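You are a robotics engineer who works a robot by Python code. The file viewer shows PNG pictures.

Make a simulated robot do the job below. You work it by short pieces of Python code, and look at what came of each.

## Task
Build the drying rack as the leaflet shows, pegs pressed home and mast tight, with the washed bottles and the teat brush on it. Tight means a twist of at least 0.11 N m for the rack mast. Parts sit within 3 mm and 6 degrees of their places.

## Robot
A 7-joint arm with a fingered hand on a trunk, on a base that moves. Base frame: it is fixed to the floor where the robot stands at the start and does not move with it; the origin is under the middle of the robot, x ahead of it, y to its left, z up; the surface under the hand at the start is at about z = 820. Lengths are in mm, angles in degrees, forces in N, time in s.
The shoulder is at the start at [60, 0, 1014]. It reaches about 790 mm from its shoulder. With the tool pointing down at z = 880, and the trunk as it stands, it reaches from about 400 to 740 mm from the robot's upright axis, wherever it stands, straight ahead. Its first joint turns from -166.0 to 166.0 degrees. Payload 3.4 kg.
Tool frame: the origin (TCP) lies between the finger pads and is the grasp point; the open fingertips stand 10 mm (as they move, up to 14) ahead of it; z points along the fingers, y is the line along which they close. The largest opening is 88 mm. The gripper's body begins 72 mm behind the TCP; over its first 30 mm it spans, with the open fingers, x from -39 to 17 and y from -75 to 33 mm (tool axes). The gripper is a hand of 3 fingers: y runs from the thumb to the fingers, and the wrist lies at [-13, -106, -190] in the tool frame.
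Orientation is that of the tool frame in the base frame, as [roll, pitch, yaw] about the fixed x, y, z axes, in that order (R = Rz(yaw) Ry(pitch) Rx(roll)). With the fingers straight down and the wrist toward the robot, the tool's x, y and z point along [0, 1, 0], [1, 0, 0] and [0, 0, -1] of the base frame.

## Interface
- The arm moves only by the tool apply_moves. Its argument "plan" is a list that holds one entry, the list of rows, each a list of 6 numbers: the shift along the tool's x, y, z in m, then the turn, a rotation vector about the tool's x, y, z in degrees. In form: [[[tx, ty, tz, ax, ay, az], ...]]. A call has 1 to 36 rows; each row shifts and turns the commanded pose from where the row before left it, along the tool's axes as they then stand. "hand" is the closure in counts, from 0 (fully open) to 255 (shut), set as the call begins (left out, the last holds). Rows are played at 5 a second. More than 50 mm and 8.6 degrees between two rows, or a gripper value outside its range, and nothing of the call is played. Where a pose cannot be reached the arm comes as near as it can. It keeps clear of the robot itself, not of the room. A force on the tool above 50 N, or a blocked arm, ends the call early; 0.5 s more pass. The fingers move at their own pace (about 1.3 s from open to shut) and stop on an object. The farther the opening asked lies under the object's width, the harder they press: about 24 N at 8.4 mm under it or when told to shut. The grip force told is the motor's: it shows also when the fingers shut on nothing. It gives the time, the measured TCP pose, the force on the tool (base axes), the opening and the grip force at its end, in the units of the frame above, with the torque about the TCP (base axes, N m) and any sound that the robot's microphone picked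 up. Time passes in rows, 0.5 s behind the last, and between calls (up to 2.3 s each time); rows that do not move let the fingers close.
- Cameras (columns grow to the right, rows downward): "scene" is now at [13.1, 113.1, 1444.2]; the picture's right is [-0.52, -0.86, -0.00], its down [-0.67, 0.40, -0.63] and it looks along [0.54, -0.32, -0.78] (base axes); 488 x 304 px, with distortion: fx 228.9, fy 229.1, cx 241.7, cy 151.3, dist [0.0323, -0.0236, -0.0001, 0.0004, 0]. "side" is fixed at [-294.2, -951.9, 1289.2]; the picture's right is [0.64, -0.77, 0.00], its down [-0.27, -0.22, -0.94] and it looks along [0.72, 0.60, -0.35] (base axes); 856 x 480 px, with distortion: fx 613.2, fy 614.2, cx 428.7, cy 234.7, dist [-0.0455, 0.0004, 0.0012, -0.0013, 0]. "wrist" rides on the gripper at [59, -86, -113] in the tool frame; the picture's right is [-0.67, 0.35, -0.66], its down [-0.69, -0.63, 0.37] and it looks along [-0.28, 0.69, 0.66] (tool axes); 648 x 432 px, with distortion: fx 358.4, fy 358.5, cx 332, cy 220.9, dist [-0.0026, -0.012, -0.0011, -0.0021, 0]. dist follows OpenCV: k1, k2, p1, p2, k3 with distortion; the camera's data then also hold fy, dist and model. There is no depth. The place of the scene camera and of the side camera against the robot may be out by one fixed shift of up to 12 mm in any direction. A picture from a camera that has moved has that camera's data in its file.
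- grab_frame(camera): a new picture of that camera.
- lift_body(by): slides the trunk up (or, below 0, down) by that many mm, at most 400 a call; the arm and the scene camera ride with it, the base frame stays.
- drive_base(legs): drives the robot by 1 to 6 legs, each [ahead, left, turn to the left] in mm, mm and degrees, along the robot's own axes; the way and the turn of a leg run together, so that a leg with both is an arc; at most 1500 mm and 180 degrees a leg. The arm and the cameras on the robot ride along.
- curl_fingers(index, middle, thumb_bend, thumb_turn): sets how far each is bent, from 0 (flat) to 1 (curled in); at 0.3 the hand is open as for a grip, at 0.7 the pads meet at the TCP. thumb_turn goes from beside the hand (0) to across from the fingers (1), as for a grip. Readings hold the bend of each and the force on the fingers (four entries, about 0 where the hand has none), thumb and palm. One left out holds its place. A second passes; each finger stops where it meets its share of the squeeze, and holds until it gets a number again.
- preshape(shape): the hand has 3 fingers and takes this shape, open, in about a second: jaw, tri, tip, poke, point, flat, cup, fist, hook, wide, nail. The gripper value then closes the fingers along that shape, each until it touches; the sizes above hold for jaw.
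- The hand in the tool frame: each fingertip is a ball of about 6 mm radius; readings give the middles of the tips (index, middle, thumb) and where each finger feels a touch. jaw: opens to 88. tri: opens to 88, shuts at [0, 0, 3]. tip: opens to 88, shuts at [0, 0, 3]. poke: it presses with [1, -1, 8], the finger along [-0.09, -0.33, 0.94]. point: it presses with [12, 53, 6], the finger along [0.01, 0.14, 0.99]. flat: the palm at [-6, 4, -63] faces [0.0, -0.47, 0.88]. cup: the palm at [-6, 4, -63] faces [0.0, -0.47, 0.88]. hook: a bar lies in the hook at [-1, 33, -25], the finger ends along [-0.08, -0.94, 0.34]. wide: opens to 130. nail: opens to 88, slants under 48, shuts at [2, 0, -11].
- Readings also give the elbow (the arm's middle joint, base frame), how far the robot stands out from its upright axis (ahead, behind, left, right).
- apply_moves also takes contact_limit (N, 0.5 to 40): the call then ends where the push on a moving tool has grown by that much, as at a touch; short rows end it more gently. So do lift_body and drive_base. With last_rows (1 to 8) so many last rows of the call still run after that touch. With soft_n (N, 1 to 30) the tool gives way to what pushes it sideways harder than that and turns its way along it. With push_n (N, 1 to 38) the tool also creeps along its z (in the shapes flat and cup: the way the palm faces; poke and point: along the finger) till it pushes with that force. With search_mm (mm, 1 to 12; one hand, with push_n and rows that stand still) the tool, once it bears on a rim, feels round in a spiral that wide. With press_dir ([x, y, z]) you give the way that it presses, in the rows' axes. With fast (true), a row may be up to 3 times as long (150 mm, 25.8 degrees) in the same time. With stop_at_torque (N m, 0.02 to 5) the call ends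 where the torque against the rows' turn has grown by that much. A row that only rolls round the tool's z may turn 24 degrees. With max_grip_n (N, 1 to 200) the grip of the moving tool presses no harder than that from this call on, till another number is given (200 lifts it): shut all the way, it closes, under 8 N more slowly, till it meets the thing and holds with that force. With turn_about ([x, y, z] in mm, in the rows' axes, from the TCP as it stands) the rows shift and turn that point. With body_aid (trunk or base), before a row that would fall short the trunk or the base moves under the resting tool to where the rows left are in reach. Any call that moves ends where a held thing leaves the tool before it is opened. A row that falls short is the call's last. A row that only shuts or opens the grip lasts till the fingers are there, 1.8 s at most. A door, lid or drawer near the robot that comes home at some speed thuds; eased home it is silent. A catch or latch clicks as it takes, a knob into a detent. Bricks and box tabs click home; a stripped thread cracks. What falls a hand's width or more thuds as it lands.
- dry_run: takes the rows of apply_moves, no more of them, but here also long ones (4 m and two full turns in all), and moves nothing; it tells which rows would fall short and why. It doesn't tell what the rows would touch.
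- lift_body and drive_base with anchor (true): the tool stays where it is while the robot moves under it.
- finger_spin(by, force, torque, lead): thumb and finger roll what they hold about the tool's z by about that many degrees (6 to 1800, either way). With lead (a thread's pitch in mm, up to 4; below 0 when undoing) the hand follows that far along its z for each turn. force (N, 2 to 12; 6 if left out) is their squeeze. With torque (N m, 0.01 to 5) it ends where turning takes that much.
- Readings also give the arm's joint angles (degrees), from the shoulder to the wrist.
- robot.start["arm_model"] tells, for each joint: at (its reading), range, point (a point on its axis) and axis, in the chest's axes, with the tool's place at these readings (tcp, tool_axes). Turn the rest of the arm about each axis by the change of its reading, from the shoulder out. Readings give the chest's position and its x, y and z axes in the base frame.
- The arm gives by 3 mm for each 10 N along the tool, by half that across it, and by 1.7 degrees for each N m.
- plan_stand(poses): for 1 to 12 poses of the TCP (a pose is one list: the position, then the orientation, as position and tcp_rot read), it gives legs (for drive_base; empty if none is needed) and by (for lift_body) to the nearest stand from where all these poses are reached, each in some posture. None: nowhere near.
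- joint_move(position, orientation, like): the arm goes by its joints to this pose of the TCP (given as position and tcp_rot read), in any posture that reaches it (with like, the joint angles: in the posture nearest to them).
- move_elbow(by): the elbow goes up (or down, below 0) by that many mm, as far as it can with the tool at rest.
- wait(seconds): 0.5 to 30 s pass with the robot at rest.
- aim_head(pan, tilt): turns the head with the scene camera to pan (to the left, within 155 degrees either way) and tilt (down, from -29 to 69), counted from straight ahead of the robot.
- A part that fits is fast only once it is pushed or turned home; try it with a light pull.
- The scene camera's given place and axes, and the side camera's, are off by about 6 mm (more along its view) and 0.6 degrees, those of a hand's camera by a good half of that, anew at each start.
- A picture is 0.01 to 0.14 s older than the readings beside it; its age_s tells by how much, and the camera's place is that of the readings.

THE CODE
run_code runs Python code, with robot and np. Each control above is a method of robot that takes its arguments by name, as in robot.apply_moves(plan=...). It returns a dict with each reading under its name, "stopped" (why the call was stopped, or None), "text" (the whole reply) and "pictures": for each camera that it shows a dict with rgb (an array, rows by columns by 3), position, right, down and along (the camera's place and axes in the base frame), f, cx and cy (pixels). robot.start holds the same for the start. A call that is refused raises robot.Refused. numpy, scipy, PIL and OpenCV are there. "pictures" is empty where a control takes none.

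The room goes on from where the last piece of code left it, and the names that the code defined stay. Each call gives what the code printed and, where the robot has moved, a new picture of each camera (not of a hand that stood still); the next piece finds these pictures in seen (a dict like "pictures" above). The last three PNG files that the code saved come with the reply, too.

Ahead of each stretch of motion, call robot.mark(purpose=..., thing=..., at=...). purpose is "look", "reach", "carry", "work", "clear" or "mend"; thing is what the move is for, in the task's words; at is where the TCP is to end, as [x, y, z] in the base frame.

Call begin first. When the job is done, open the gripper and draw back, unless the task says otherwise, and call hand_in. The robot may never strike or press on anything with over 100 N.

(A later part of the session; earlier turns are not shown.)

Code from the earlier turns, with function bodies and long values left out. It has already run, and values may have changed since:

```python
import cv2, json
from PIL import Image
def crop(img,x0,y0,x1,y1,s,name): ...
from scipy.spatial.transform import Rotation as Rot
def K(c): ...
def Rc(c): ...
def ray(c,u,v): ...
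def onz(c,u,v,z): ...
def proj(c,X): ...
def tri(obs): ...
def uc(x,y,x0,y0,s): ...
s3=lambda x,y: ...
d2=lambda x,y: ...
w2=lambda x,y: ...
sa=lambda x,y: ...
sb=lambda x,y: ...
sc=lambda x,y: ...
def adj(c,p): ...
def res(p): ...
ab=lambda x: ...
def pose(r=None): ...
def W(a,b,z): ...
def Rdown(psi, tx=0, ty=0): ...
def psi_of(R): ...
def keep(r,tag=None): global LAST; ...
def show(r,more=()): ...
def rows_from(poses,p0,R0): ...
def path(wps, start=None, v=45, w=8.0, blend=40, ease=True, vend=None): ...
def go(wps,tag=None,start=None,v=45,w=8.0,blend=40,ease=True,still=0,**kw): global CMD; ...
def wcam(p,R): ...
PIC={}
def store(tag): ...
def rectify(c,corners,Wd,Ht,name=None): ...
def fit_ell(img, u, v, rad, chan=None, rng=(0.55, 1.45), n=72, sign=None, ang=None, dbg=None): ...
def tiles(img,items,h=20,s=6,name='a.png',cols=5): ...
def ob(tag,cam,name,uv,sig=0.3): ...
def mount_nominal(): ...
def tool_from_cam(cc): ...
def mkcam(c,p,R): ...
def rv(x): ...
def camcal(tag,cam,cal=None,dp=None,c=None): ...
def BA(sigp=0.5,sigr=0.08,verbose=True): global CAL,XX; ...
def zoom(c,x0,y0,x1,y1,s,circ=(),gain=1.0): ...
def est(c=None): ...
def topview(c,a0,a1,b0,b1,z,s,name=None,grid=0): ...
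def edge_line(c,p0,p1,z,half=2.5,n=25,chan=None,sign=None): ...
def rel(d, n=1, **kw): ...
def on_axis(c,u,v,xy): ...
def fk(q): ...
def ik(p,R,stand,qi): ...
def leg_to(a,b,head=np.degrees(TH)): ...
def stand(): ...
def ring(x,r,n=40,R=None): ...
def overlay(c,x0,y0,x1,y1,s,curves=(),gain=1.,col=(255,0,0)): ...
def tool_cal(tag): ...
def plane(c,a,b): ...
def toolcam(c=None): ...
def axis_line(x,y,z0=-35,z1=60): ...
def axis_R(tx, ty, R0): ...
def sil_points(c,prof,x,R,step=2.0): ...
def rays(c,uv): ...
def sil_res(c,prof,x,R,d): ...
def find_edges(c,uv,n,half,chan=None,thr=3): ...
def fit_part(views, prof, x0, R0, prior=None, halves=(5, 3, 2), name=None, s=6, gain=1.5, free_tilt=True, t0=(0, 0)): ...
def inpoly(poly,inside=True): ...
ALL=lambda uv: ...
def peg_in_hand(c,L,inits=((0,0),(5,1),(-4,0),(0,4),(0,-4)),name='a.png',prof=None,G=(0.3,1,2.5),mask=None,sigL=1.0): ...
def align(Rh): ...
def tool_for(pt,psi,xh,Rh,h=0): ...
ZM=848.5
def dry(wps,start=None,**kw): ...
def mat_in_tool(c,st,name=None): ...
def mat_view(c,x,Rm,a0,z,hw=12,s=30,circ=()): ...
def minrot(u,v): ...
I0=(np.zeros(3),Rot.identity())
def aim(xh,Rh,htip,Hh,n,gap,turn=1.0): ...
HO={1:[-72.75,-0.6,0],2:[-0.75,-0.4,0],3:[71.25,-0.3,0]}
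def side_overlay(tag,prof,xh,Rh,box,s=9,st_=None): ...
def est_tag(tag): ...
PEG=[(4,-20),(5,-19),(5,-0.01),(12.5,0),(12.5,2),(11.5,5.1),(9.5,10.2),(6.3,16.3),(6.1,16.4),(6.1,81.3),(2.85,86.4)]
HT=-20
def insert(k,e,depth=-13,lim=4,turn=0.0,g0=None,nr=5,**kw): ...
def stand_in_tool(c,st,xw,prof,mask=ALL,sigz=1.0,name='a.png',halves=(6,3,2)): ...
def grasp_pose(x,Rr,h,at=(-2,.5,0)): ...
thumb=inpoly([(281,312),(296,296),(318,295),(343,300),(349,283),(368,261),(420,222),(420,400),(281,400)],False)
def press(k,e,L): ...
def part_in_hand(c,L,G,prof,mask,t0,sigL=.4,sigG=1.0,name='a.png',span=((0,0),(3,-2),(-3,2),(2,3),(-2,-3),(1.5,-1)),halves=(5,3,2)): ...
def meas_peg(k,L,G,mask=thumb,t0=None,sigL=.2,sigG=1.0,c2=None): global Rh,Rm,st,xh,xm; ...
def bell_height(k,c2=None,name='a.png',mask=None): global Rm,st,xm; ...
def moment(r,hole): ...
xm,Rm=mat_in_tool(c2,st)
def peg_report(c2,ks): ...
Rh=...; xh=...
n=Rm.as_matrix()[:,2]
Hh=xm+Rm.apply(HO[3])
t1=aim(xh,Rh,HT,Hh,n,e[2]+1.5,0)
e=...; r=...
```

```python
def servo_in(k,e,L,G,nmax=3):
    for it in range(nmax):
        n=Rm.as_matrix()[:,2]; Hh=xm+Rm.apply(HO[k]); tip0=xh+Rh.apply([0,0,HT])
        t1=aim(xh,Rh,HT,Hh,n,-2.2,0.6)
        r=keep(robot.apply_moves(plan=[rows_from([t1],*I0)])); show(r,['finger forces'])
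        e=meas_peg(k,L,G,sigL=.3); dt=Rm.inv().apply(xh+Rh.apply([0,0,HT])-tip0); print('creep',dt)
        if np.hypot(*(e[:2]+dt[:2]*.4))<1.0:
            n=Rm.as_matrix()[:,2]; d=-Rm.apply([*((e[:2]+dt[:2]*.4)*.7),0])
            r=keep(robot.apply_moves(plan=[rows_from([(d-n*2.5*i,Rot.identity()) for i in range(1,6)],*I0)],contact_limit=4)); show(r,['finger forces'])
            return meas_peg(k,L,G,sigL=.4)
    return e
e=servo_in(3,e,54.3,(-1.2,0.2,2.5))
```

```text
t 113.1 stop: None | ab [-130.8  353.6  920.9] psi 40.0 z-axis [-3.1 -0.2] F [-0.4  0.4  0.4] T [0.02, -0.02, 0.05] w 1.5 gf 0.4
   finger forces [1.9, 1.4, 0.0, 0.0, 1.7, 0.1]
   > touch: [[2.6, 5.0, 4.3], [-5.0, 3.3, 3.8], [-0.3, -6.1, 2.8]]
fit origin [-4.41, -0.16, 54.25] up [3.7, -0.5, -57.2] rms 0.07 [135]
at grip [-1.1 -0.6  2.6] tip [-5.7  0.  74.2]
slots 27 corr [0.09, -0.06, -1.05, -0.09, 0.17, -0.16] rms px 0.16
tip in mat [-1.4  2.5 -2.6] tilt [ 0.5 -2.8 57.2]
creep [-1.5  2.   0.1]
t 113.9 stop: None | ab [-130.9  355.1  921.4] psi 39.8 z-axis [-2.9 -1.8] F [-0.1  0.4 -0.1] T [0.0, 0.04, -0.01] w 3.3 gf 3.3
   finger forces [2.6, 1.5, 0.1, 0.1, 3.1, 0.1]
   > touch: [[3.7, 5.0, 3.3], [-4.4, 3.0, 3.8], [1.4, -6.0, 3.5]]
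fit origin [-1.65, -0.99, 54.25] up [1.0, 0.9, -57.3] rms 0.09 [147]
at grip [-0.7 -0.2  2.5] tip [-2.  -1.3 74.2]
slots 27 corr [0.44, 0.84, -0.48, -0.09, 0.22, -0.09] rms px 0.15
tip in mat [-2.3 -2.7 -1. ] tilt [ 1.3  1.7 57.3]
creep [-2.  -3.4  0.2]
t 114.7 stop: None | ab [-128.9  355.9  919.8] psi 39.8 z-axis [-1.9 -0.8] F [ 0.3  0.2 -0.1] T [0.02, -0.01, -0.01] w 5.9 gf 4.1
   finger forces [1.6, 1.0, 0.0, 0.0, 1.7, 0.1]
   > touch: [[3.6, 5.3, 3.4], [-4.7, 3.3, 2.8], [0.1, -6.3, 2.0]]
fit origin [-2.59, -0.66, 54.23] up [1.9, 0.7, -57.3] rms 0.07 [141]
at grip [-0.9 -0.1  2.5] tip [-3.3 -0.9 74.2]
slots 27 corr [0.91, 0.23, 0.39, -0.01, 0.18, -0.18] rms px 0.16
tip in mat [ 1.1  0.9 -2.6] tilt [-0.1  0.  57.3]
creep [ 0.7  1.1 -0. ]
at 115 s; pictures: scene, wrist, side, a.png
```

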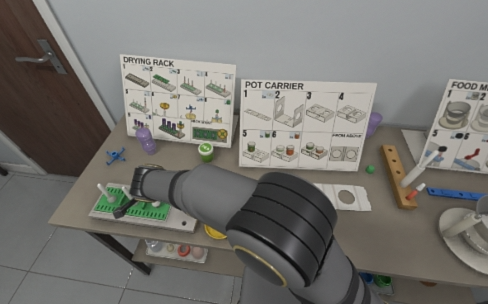

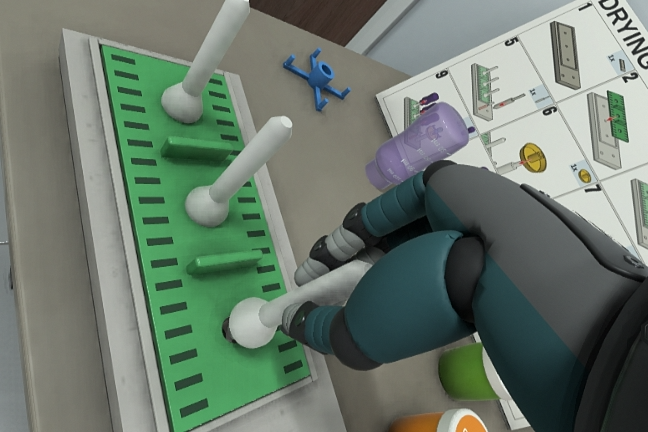

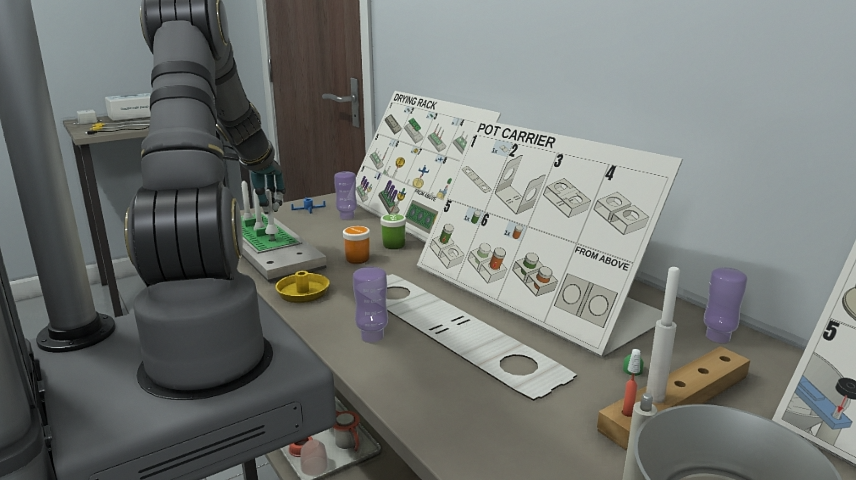

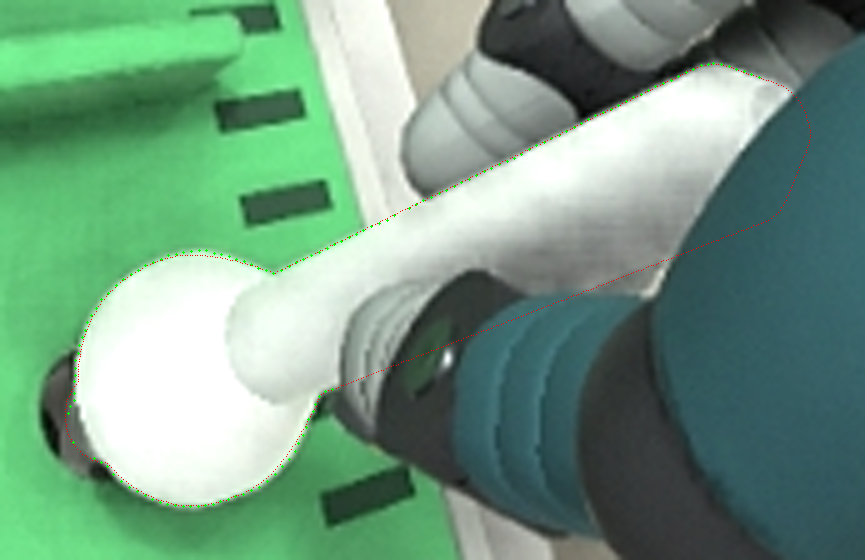

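```python
n=Rm.as_matrix()[:,2]; d=-Rm.apply([0.9,0.9,0])
r=keep(robot.apply_moves(plan=[rows_from([(d-n*(.5+2.4*i),Rot.identity()) for i in range(0,6)],*I0)],contact_limit=3.5)); show(r,['finger forces'])
e=meas_peg(3,54.2,(-1,0,2.5),sigL=1)
```

```text
t 116.1 stop: stopped in row 5: the force on the tool changed by as much as was asked; the commanded pose now lies on the row's line, as far along as the tool got | ab [-131.2  355.5  917.5] psi 39.8 z-axis [-1.9 -0.8] F [0.2 0.3 0.8] T [0.01, 0.0, 0.0] w 3.3 gf 0.2
   finger forces [1.3, 0.5, 0.1, 0.0, 1.4, 0.0]
   > touch: [[4.1, 4.8, 3.2], [-5.5, 2.8, 4.3], [0.8, -6.1, 2.8]]
fit origin [-4.67, -0.24, 51.57] up [5.1, -0.6, -57.1] rms 0.08 [136]
at grip [-0.3 -0.7  2.7] tip [-6.5 -0.  71.5]
slots 26 corr [0.6, 0.18, -0.68, 0.02, 0.25, -0.12] rms px 0.14
tip in mat [ 1.4  2.5 -2.6] tilt [-1.8 -3.1 57.2]
at 116 s; pictures: scene, wrist, side, a.png
```

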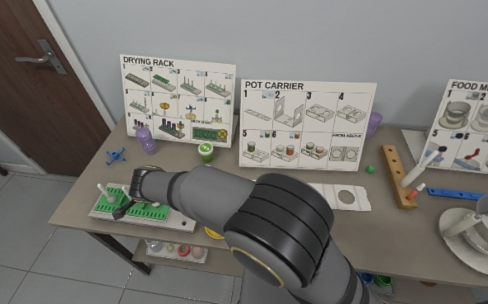

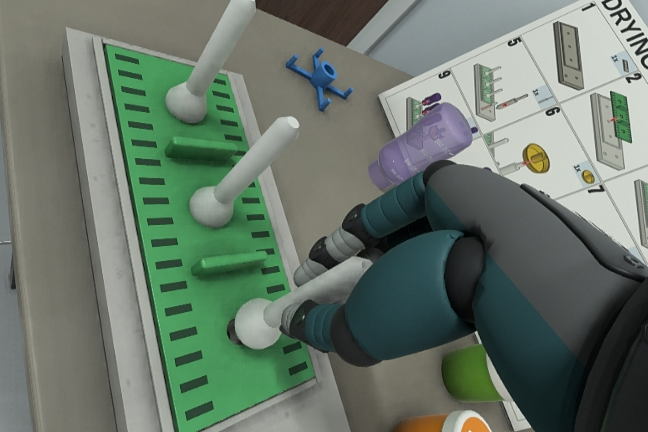

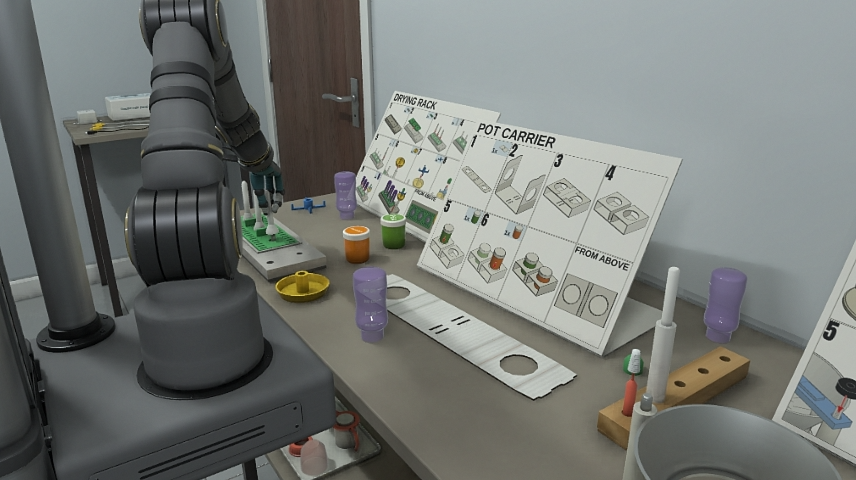

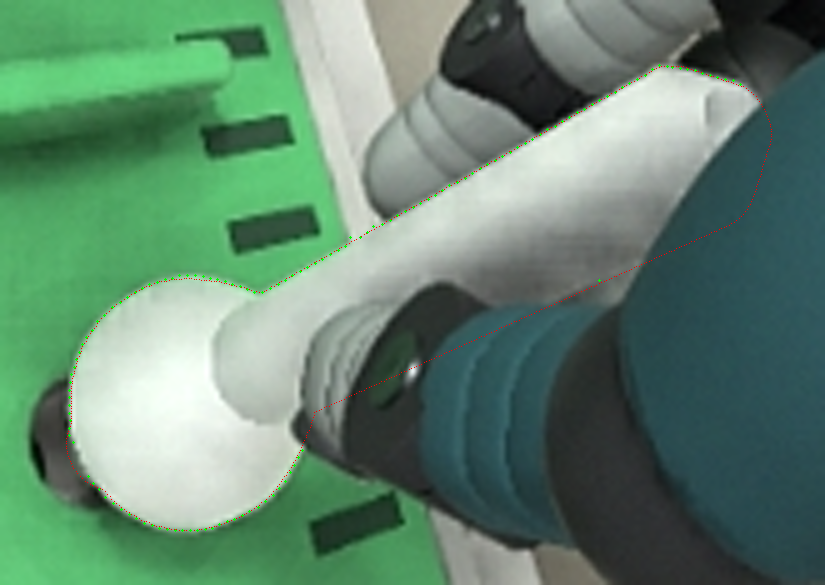

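```python
n=Rm.as_matrix()[:,2]; Hh=xm+Rm.apply(HO[3]); t1=aim(xh,Rh,HT,Hh,n,1.5,0.0)
r=keep(robot.apply_moves(plan=[[[0]*6]+rows_from([(n*3.5,Rot.identity()),t1],*I0)+[[0]*6]],hand=255,max_grip_n=6)); show(r,['finger forces','fingertips'])
e=meas_peg(3,51.6,(-1,0,2.5),sigL=.4)
```

```text
t 117.3 stop: None | ab [-132.8  351.8  921.3] psi 39.8 z-axis [-2.  -0.5] F [-0.2  0.2 -0.2] T [0.02, 0.0, 0.0] w 3.5 gf 4.2
   finger forces [3.5, 1.2, 0.0, 0.0, 4.2, 0.1]
   fingertips [[5.2, 8.1, 2.8], [-10.0, 4.1, 2.4], [1.6, -9.7, 3.1]]
   > touch: [[3.4, 4.5, 2.7], [-4.9, 2.3, 2.7], [0.8, -6.1, 2.8]]
fit origin [-3.92, -1.27, 51.52] up [3.8, 1.2, -57.2] rms 0.07 [145]
at grip [-0.7 -0.3  2.6] tip [-5.2 -1.7 71.5]
slots 27 corr [0.97, 0.59, 0.27, -0.09, 0.26, -0.17] rms px 0.14
tip in mat [ 0.6 -2.4  1.3] tilt [-1.9 -1.  57.3]
at 117 s; pictures: scene, wrist, side, a.png
```

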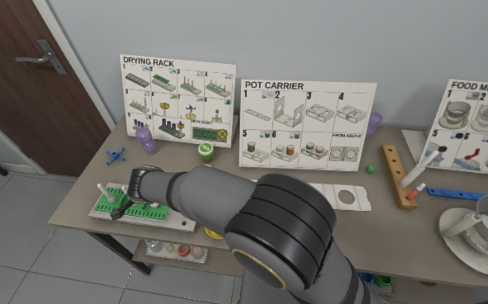

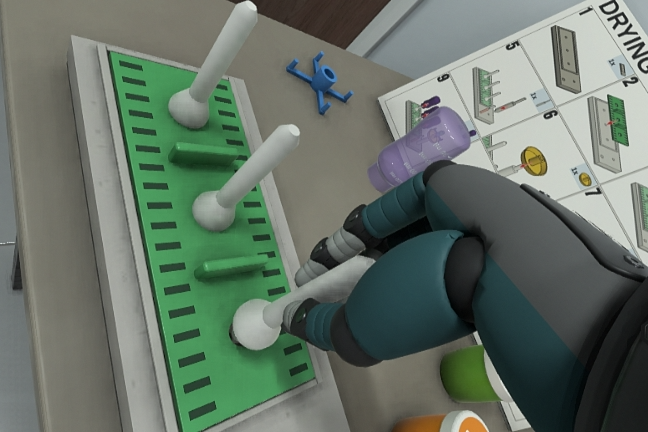

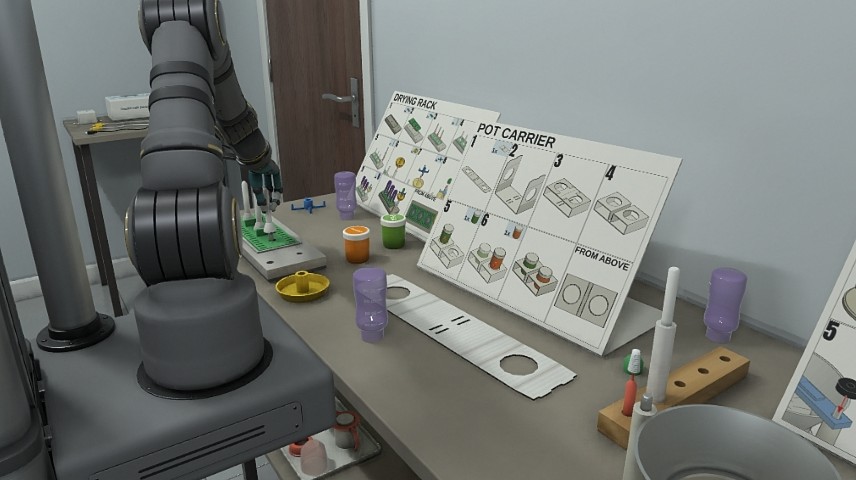

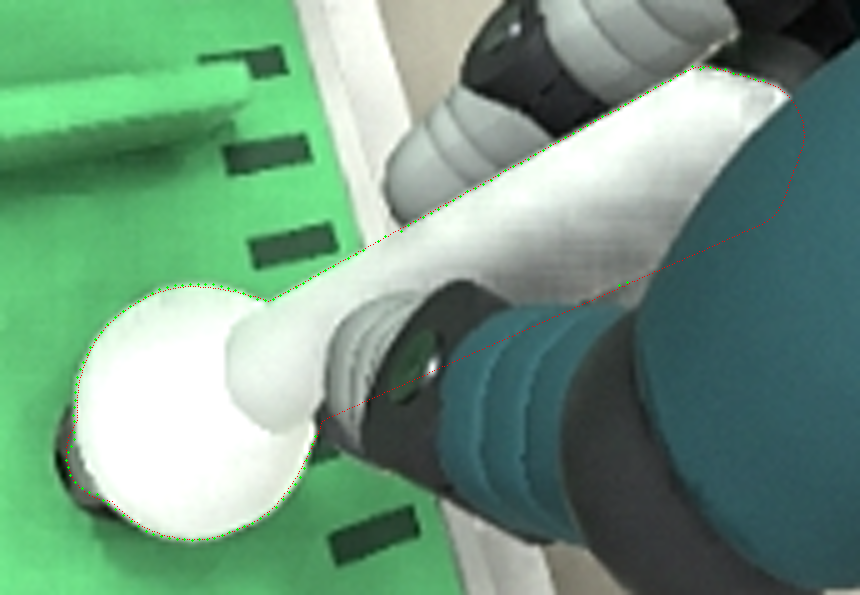

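```python
n=Rm.as_matrix()[:,2]; d=Rm.apply([-0.5,1.4,-2.0])
r=keep(robot.apply_moves(plan=[rows_from([(d/2,Rot.identity()),(d,Rot.identity())],*I0)])); show(r,['finger forces'])
e=meas_peg(3,51.5,(-.8,0,2.5),sigL=.3)
if np.hypot(*e[:2])<1.3:
    n=Rm.as_matrix()[:,2]; d=-Rm.apply([*(e[:2]*.7),0])
    r=keep(robot.apply_moves(plan=[rows_from([(d-n*(.5+2.4*i),Rot.identity()) for i in range(0,6)],*I0)],contact_limit=3.5)); show(r,['finger forces'])
    e=meas_peg(3,51.5,(-.8,0,2.5),sigL=1)
```

```text
t 117.9 stop: None | ab [-132.6  353.1  918.6] psi 39.8 z-axis [-1.9 -0.8] F [-0.1  0.6 -0.4] T [-0.03, -0.02, -0.05] w 3.5 gf 3.8
   finger forces [3.6, 1.3, 0.1, 0.1, 4.2, 0.0]
   > touch: [[3.6, 4.5, 2.3], [-5.5, 1.7, 3.4], [0.9, -5.8, 3.1]]
fit origin [-3.88, -1.33, 51.46] up [3.8, 1.2, -57.2] rms 0.08 [146]
at grip [-0.7 -0.3  2.6] tip [-5.2 -1.7 71.4]
slots 27 corr [0.11, 0.19, -0.02, -0.04, 0.2, -0.17] rms px 0.14
tip in mat [ 0.5 -0.9 -0.3] tilt [-1.9 -0.9 57.3]
t 119.6 stop: stopped in row 6: the force on the tool changed by as much as was asked; the commanded pose now lies on the row's line, as far along as the tool got | ab [-132.9  353.5  911.8] psi 39.8 z-axis [-1.9 -0.7] F [ 0.2 -0.6 -2.9] T [-0.03, 0.01, -0.02] w 3.2 gf 6.0
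   finger forces [3.9, 1.6, 0.0, 0.0, 5.3, 0.0]
   > touch: [[4.3, 4.8, 3.1], [-6.0, 2.5, 2.7], [-0.2, -4.8, 1.5]]
fit origin [-3.88, -1.62, 51.3] up [3.9, 1.5, -57.1] rms 0.09 [145]
at grip [-0.6 -0.4  2.6] tip [-5.2 -2.1 71.2]
slots 27 corr [0.27, -0.42, -0.37, -0.08, 0.18, -0.09] rms px 0.16
tip in mat [ 0.1 -0.3 -8.1] tilt [-2.2 -0.8 57.3]
at 120 s; pictures: scene, wrist, side, a.png
```

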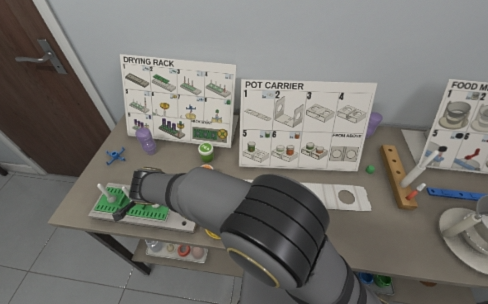

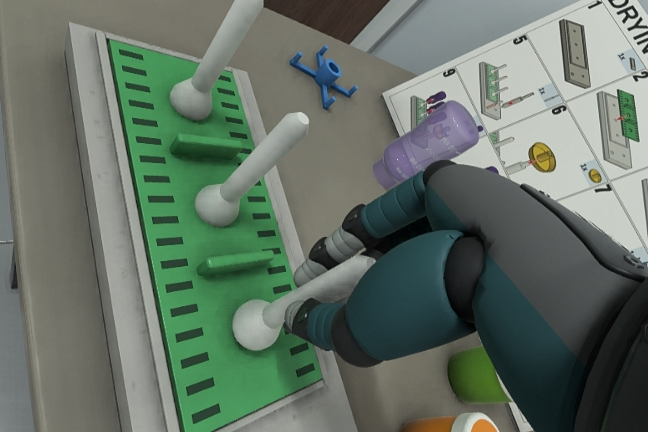

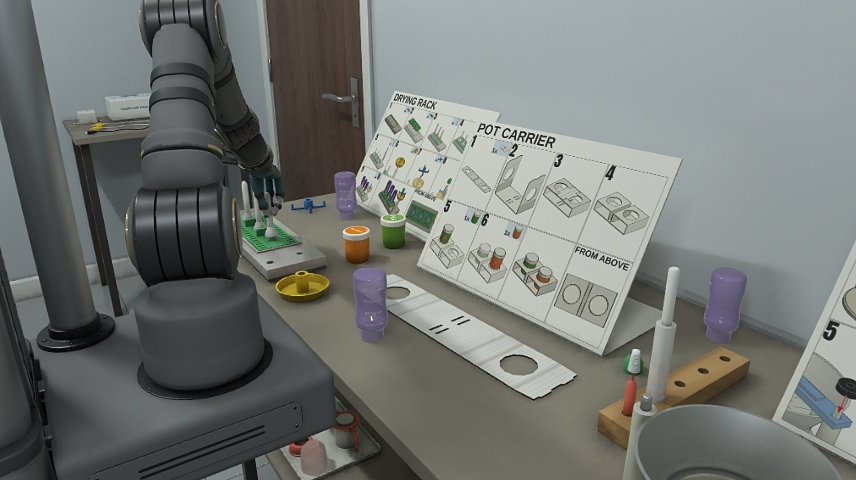

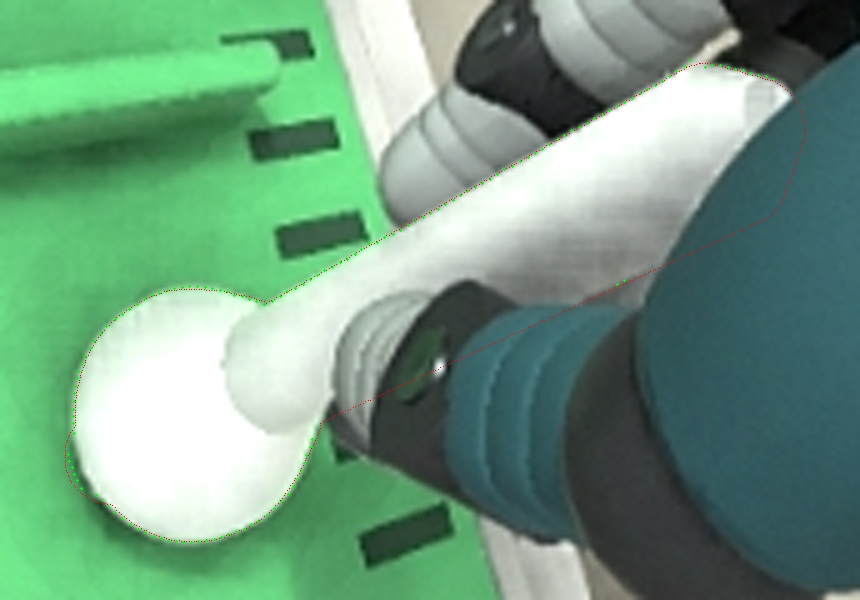

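```python
robot.mark(purpose='work',thing='third peg',at=[float(v) for v in W(-130,354,880)])
p,R=pose(); rows=[[float(v) for v in np.r_[R.inv().apply(W(*d))/1000,0,0,0]] for d in[(1.5,0.3,-1.5),(1.5,0,-2.5)]+[(0.1,-.1,-3)]*8]
r=keep(robot.apply_moves(plan=[rows],contact_limit=28,max_grip_n=20)); show(r,['finger forces','fingertips'])
moment(r,XX['h3']-[0,0,4]); bell_height(3,mask=lambda uv:(uv[:,0]<282))
```

```text
t 122.0 stop: None | ab [-127.7  353.4  893.6] psi 39.8 z-axis [-1.9 -0.2] F [ 4.2 -1.  17.2] T [-0.27, -0.1, -0.02] w 0.7 gf 19.8
   finger forces [11.0, 12.0, 0.1, 0.0, 17.5, 0.0]
   fingertips [[6.0, -3.3, -0.4], [-10.1, 1.3, 1.4], [0.4, -0.6, -0.7]]
   > touch: [[3.9, 15.8, -34.0], [-6.9, 13.3, -6.2], [0.7, 1.6, 0.3]]
moment at hole (a,b,z) [0.19, -0.05, -0.01]
slots 27 corr [0.7, -0.76, -0.45, -0.06, 0.15, -0.1] rms px 0.18
[-0.   0.   1.9] [-0.1  0.   5.7] [-0.6 -0.   9.8] [-0.6  0.1 11. ]
at 122 s; pictures: scene, wrist, side
```

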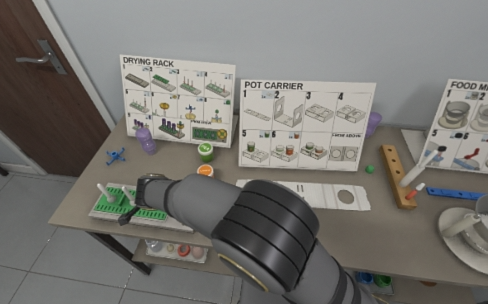

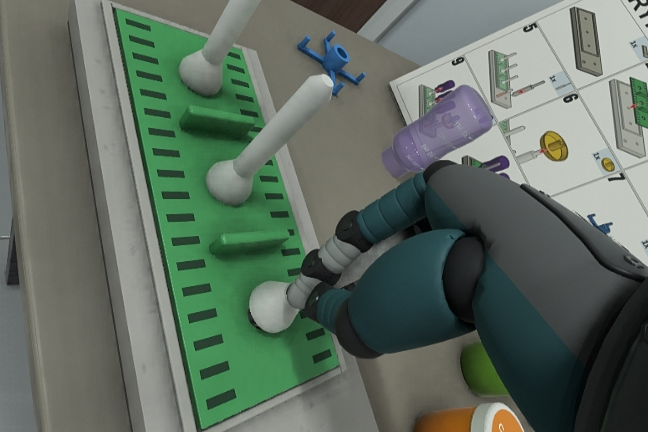

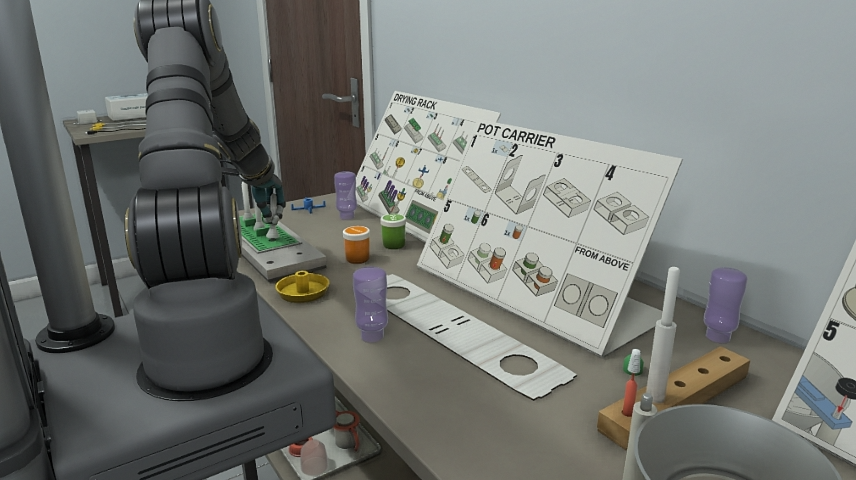

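```python
p,R=pose(); rows=[[float(v) for v in np.r_[R.inv().apply(W(*d))/1000,0,0,0]] for d in[(0,-1.2,-2.5)]*3+[(0,0,-2.6)]*8]
r=keep(robot.apply_moves(plan=[rows],contact_limit=20,max_grip_n=200)); show(r,['finger forces','fingertips'])
moment(r,XX['h3']-[0,0,4]); bell_height(3,mask=lambda uv:(uv[:,0]<288))
```

```text
t 124.7 stop: stopped in row 11: the force on the tool changed by as much as was asked; the commanded pose now lies on the row's line, as far along as the tool got | ab [-126.   350.3  879.4] psi 39.8 z-axis [-1.8  0.4] F [ 9.4 -4.3  6.3] T [-0.3, -0.08, 0.01] w 0.0 gf 23.9
   finger forces [39.7, 39.5, 0.0, 0.1, 28.1, 0.4]
   fingertips [[4.4, -8.8, -2.3], [-9.2, 2.5, 1.7], [-0.4, 2.1, -1.1]]
   > touch: [[4.4, 17.8, -40.0], [-7.2, 14.1, -6.2], [-1.8, 2.5, -1.7]]
moment at hole (a,b,z) [0.3, 0.08, 0.04]
slots 24 corr [-0.47, 0.1, 0.16, -0.15, 0.07, -0.12] rms px 0.18
[-0.  -0.   2.9] [-0.1 -0.   6.5] [-0.8 -0.   8.1] [-0.8 -0.   8.2]
at 125 s; pictures: scene, wrist, side
```

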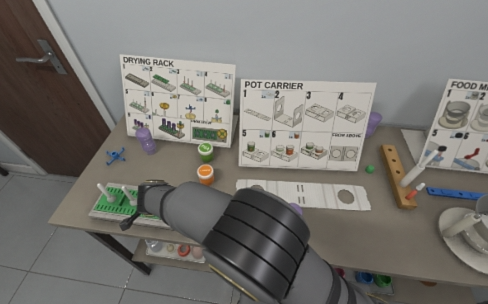

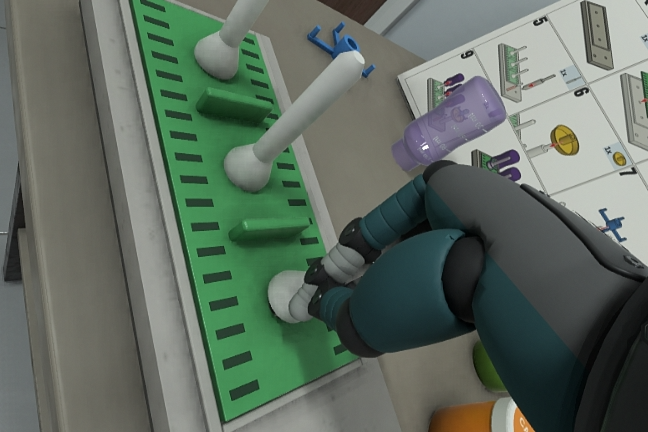

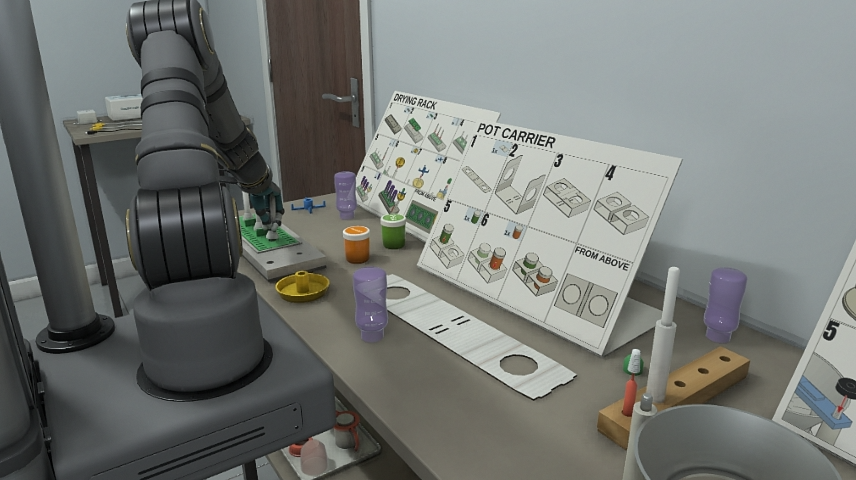

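```python
r=keep(robot.apply_moves(plan=[[[0]*6]*3],hand=140)); show(r,['finger forces','fingertips'])
moment(r,XX['h3']-[0,0,4]); bell_height(3,mask=lambda uv:(uv[:,0]<288))
r=rel((0,0,-10),4,contact_limit=20,more=['finger forces'])
moment(r,XX['h3']-[0,0,4]); bell_height(3,mask=lambda uv:(uv[:,0]<288))
```

```text
t 127.6 stop: None | ab [-126.2  348.4  880.9] psi 39.7 z-axis [-1.1  0.7] F [ 0.2 -0.4  2.9] T [0.01, 0.02, 0.02] w 41.2 gf 0.0
   finger forces [0.0, 0.0, 0.0, 0.0, 0.0, 1.6]
   fingertips [[4.6, 26.4, 3.3], [-10.0, 25.9, 3.1], [0.5, -26.0, 1.8]]
moment at hole (a,b,z) [-0.03, 0.0, 0.02]
slots 25 corr [0.11, -0.27, -0.08, -0.1, 0.03, -0.17] rms px 0.19
[0.1 0.  3.8] [ 0.  -0.   5.8] [ 0.  -0.   5.7] [ 0.  -0.   5.8] 
t 128.9 stop: None | ab [-130.   348.5  873.6] psi 39.8 z-axis [-2.5 -0.4] F [-0.1  0.2 13.1] T [0.07, -0.18, -0.01] w 41.0 gf 0.0
   finger forces [0.0, 0.0, 0.0, 0.0, 0.1, 14.3]
   > heard: snap
moment at hole (a,b,z) [0.06, 0.11, -0.01]
slots 21 corr [0.3, 0.67, -0.32, -0.07, 0.21, -0.25] rms px 0.13
[-0.2 -0.   1.3] [-0.2 -0.   1.3] [-0.3 -0.   4.1] [-0.3 -0.   6.7]
at 129 s; pictures: scene, wrist, side
```

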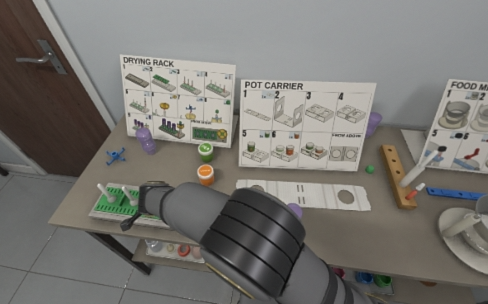

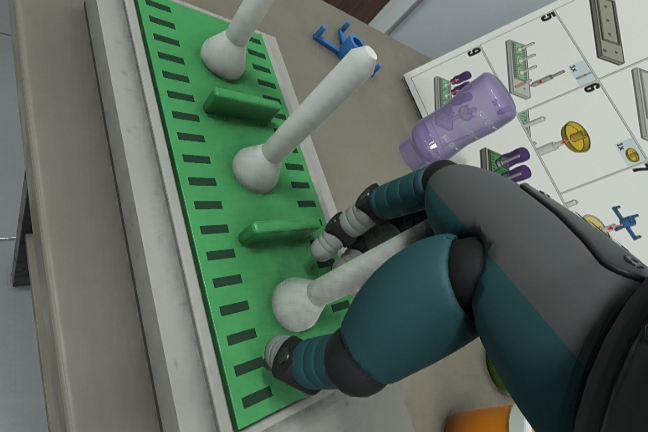

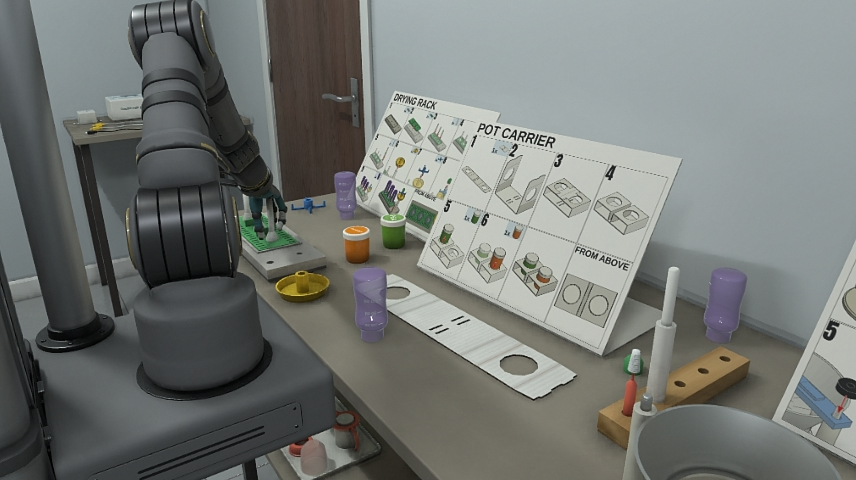

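```python
r=rel((0.5,0,-5),3,contact_limit=14,more=['finger forces'])
moment(r,XX['h3']-[0,0,4]); bell_height(3,mask=lambda uv:(uv[:,0]<300)|(uv[:,1]>310))
robot.mark(purpose='clear',thing='third peg',at=[float(v) for v in W(-125,355,960)])
r=rel((2,1,95),4,still=1)
c2=robot.grab_frame(camera='wrist')['pictures']['wrist']; st=est(c2); xm,Rm=mat_in_tool(c2,st)
peg_report(c2,[1,2,3])
```

```text
t 129.8 stop: None | ab [-131.1  348.7  871.9] psi 39.7 z-axis [-2.9 -0.1] F [ 0.6 -1.5 23.2] T [0.06, -0.3, -0.02] w 41.0 gf 0.1
   finger forces [0.0, 0.1, 0.0, 0.0, 0.1, 22.9]
moment at hole (a,b,z) [0.17, 0.18, -0.01]
slots 21 corr [0.55, -0.21, 0.28, -0.11, 0.29, -0.2] rms px 0.14
[-0.2 -0.1  1.4] [-0.2 -0.1  1.5] [-0.2 -0.   2. ] [-0.1 -0.   7.1] 
t 131.1 stop: None | ab [-128.9  351.3  956.3] psi 39.7 z-axis [-1.9 -0.9] F [-0.4  0.7  0.1] T [-0.01, -0.01, 0.04] w 41.0 gf 0.0
slots 27 corr [-0.44, -0.2, 0.08, -0.0, 0.23, -0.18] rms px 0.16
fit origin [105.76, 95.15, 111.42] up [2.3, 0.2, -57.3] rms 0.08 [162]
peg 1 base [-72.7  -0.2   1.8] tilt [-0.2 -0.6 57.3]
fit origin [50.58, 48.92, 109.62] up [2.0, 0.8, -57.3] rms 0.11 [146]
peg 2 base [-0.7 -0.1  1.5] tilt [-0.4  0.  57.3]
fit origin [-4.5, 2.39, 107.09] up [1.9, 1.3, -57.3] rms 0.12 [155]
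peg 3 base [71.4 -0.2  1.9] tilt [-0.6  0.4 57.3]
at 131 s; pictures: scene, wrist, side, a.png, b.png, c.png
```

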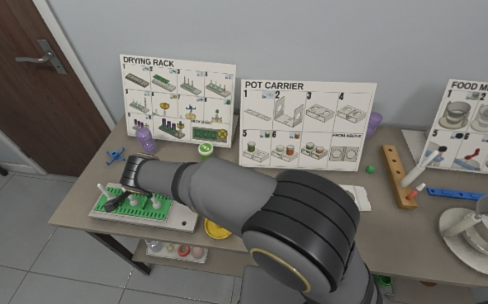

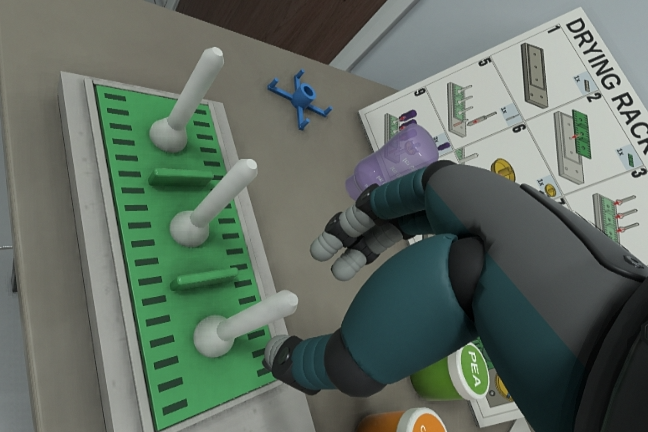

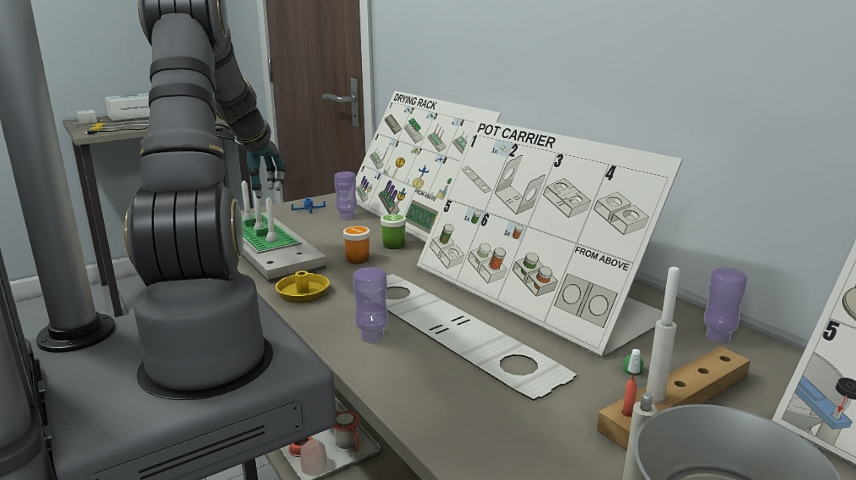

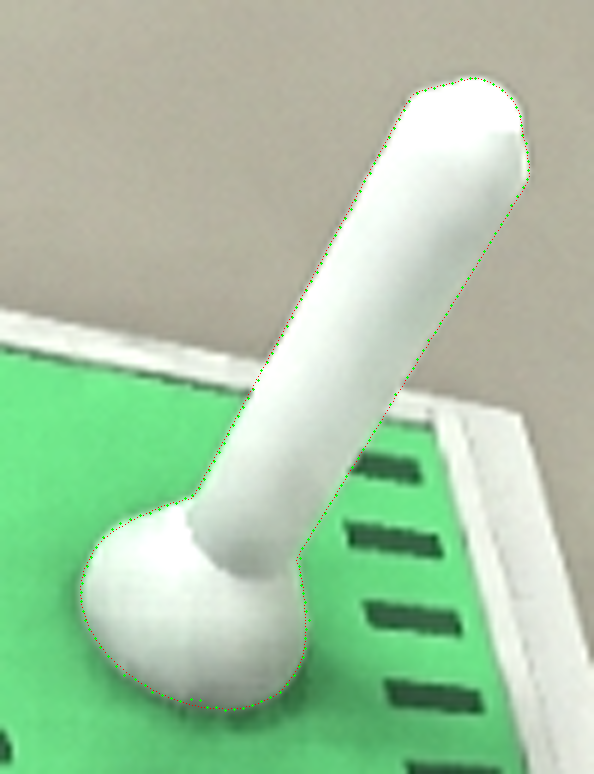

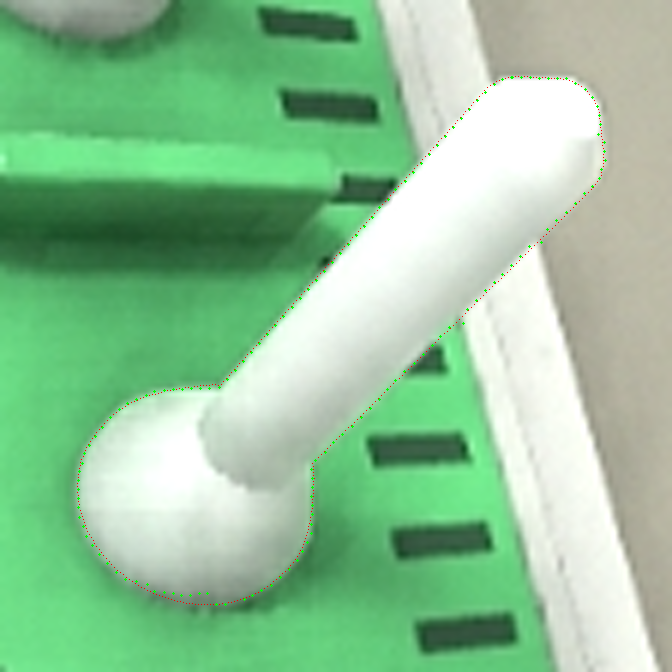

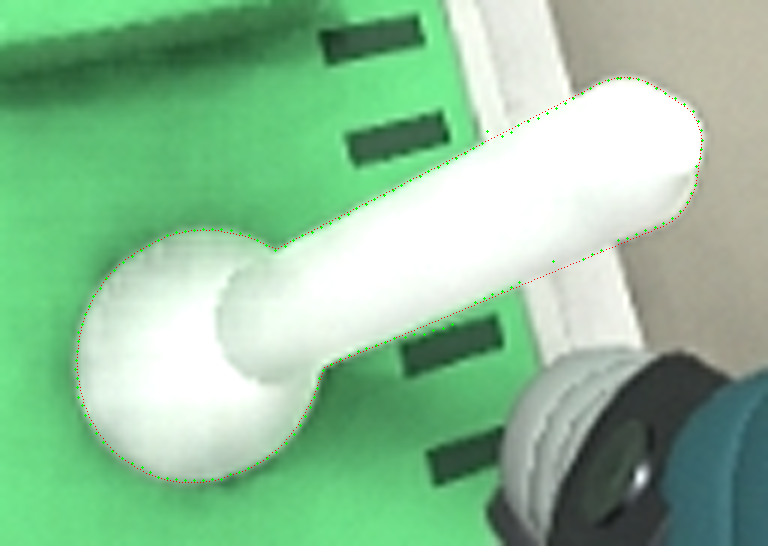

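```python
store('p3clear')
Rb=Rdown(-80); PB=W(635,488.8,847); gb=PB-Rb.apply([-1.5,0.3,0]); gb[2]=878
robot.mark(purpose='reach',thing='teat brush',at=[float(v) for v in gb])
wp=[(W(-20,385,990),Rdown(22)),(W(380,450,995),Rdown(-40)),(W(590,478,968),Rdown(-75)),(gb+[0,0,75],Rb)]
if dry(wp,st,blend=40):
    r=go(wp,'prebrush',start=st,blend=40,still=1,max_grip_n=200); show(r,['joint angles'])
```

```text
p3clear cam in tool [  57.2  -86.8 -114.2]
19 every row is in reach

t 136.1 stop: None | ab [633.6 490.6 948.7] psi -79.9 z-axis [-0.1 -0.1] F [0.6 0.6 0. ] T [0.01, -0.01, -0.03] w 41.0 gf 0.1
t 136.1 stop: None | ab [633.6 490.6 948.7] psi -79.9 z-axis [-0.1 -0.1] F [0.6 0.6 0. ] T [0.01, -0.01, -0.03] w 41.0 gf 0.1
   joint angles [-6.8, 28.4, -41.6, 102.8, -18.9, 32.9, 66.5]
at 136 s; pictures: scene, wrist, side
```

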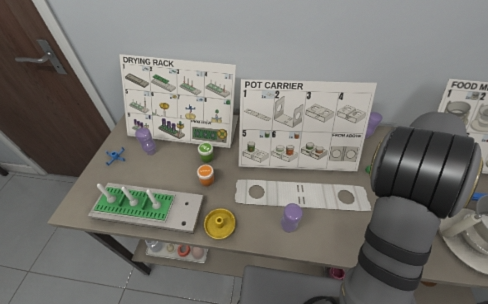

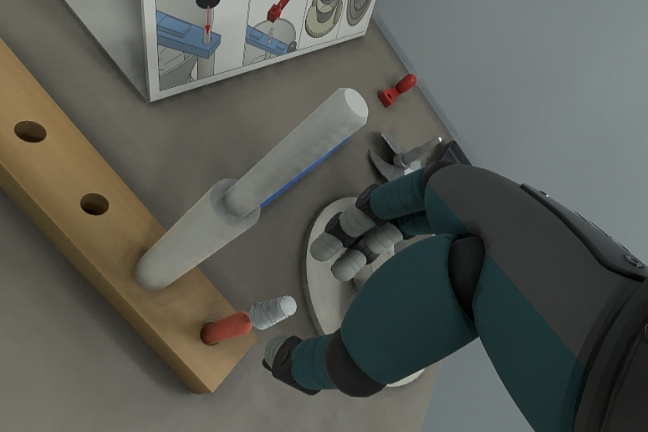

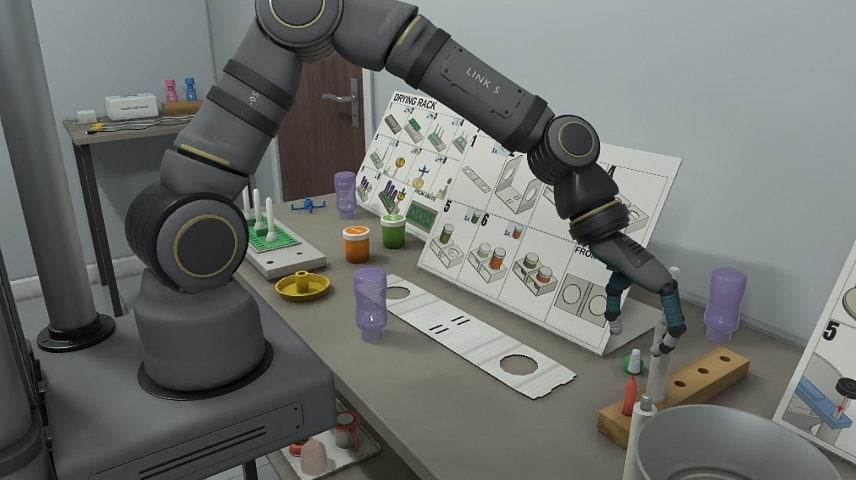

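```python
store('prebrush'); st=est(PIC['prebrush']['pics']['wrist']); c=camcal('prebrush','wrist'); print(ab(st[0]))
it=[]
for n,el in[('bh1',((94.5,204),(29,22),10)),('bh2',((30.5,131.5),(33,21),15))]:
    ce,el,E=fit_ell(c['rgb'],*el[0],el,None,sign=1,rng=(.8,1.25)); cc=onz(c,*ce,847); print(n,ab(cc),np.linalg.norm(np.array([onz(c,*e,847) for e in E])-cc,axis=1).mean())
c2=camcal('stand2','wrist')
for n,el in[('hfar',((232,53),(11,8),30)),('hnear',((173.5,15),(15,10),30))]:
    ce,el,E=fit_ell(c2['rgb'],*el[0],el,None,sign=1,rng=(.7,1.3)); cc=onz(c2,*ce,844.3); print(n,ab(cc),np.linalg.norm(np.array([onz(c2,*e,844.3) for e in E])-cc,axis=1).mean())
BRUSH=[(6,0),(6.2,1),(6.2,40),(5,44),(1.3,47),(1.3,53),(6.8,53.1),(4.2,82),(3,84.5)]
MAST=[(10,0),(11,1),(11,101),(10,102),(6,102.1),(6,167),(4.5,170)]
def draw(c,parts,box,s,gain=1.4):
    im=zoom(c,*box,s,gain=gain)
    for prof,x,R in parts:
        uv,_=sil_points(c,prof,np.array(x,float),R,.5)
        for q in uv: cv2.circle(im,tuple(((q-box[:2]+.5)*s).astype(int).tolist()),0,(0,255,0),-1)
    return im
parts=[(BRUSH,W(635,488.8,847),Rot.identity()),(MAST,W(635,538.5,847),Rot.identity())]
Image.fromarray(draw(c,parts,(120,75,380,370),4)).save('a.png')
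Image.fromarray(draw(camcal('p3clear','side'),parts,(605,255,705,430),7,1.2)).save('b.png')
Image.fromarray(zoom(c,185,280,310,365,10,gain=1.4)).save('c.png')
```

```text
prebrush cam in tool [  59.5  -85.8 -113.4]
[634.1 490.7 949. ]
bh1 [634.7 589.4 847. ] 6.839540020392056
bh2 [634.5 639.1 847. ] 6.828391043282646
hfar [-44.5 376.6 844.3] 5.403889976862661
hnear [-34.6 314.7 844.3] 6.666688553247192
at 136 s; pictures: a.png, b.png, c.png
```

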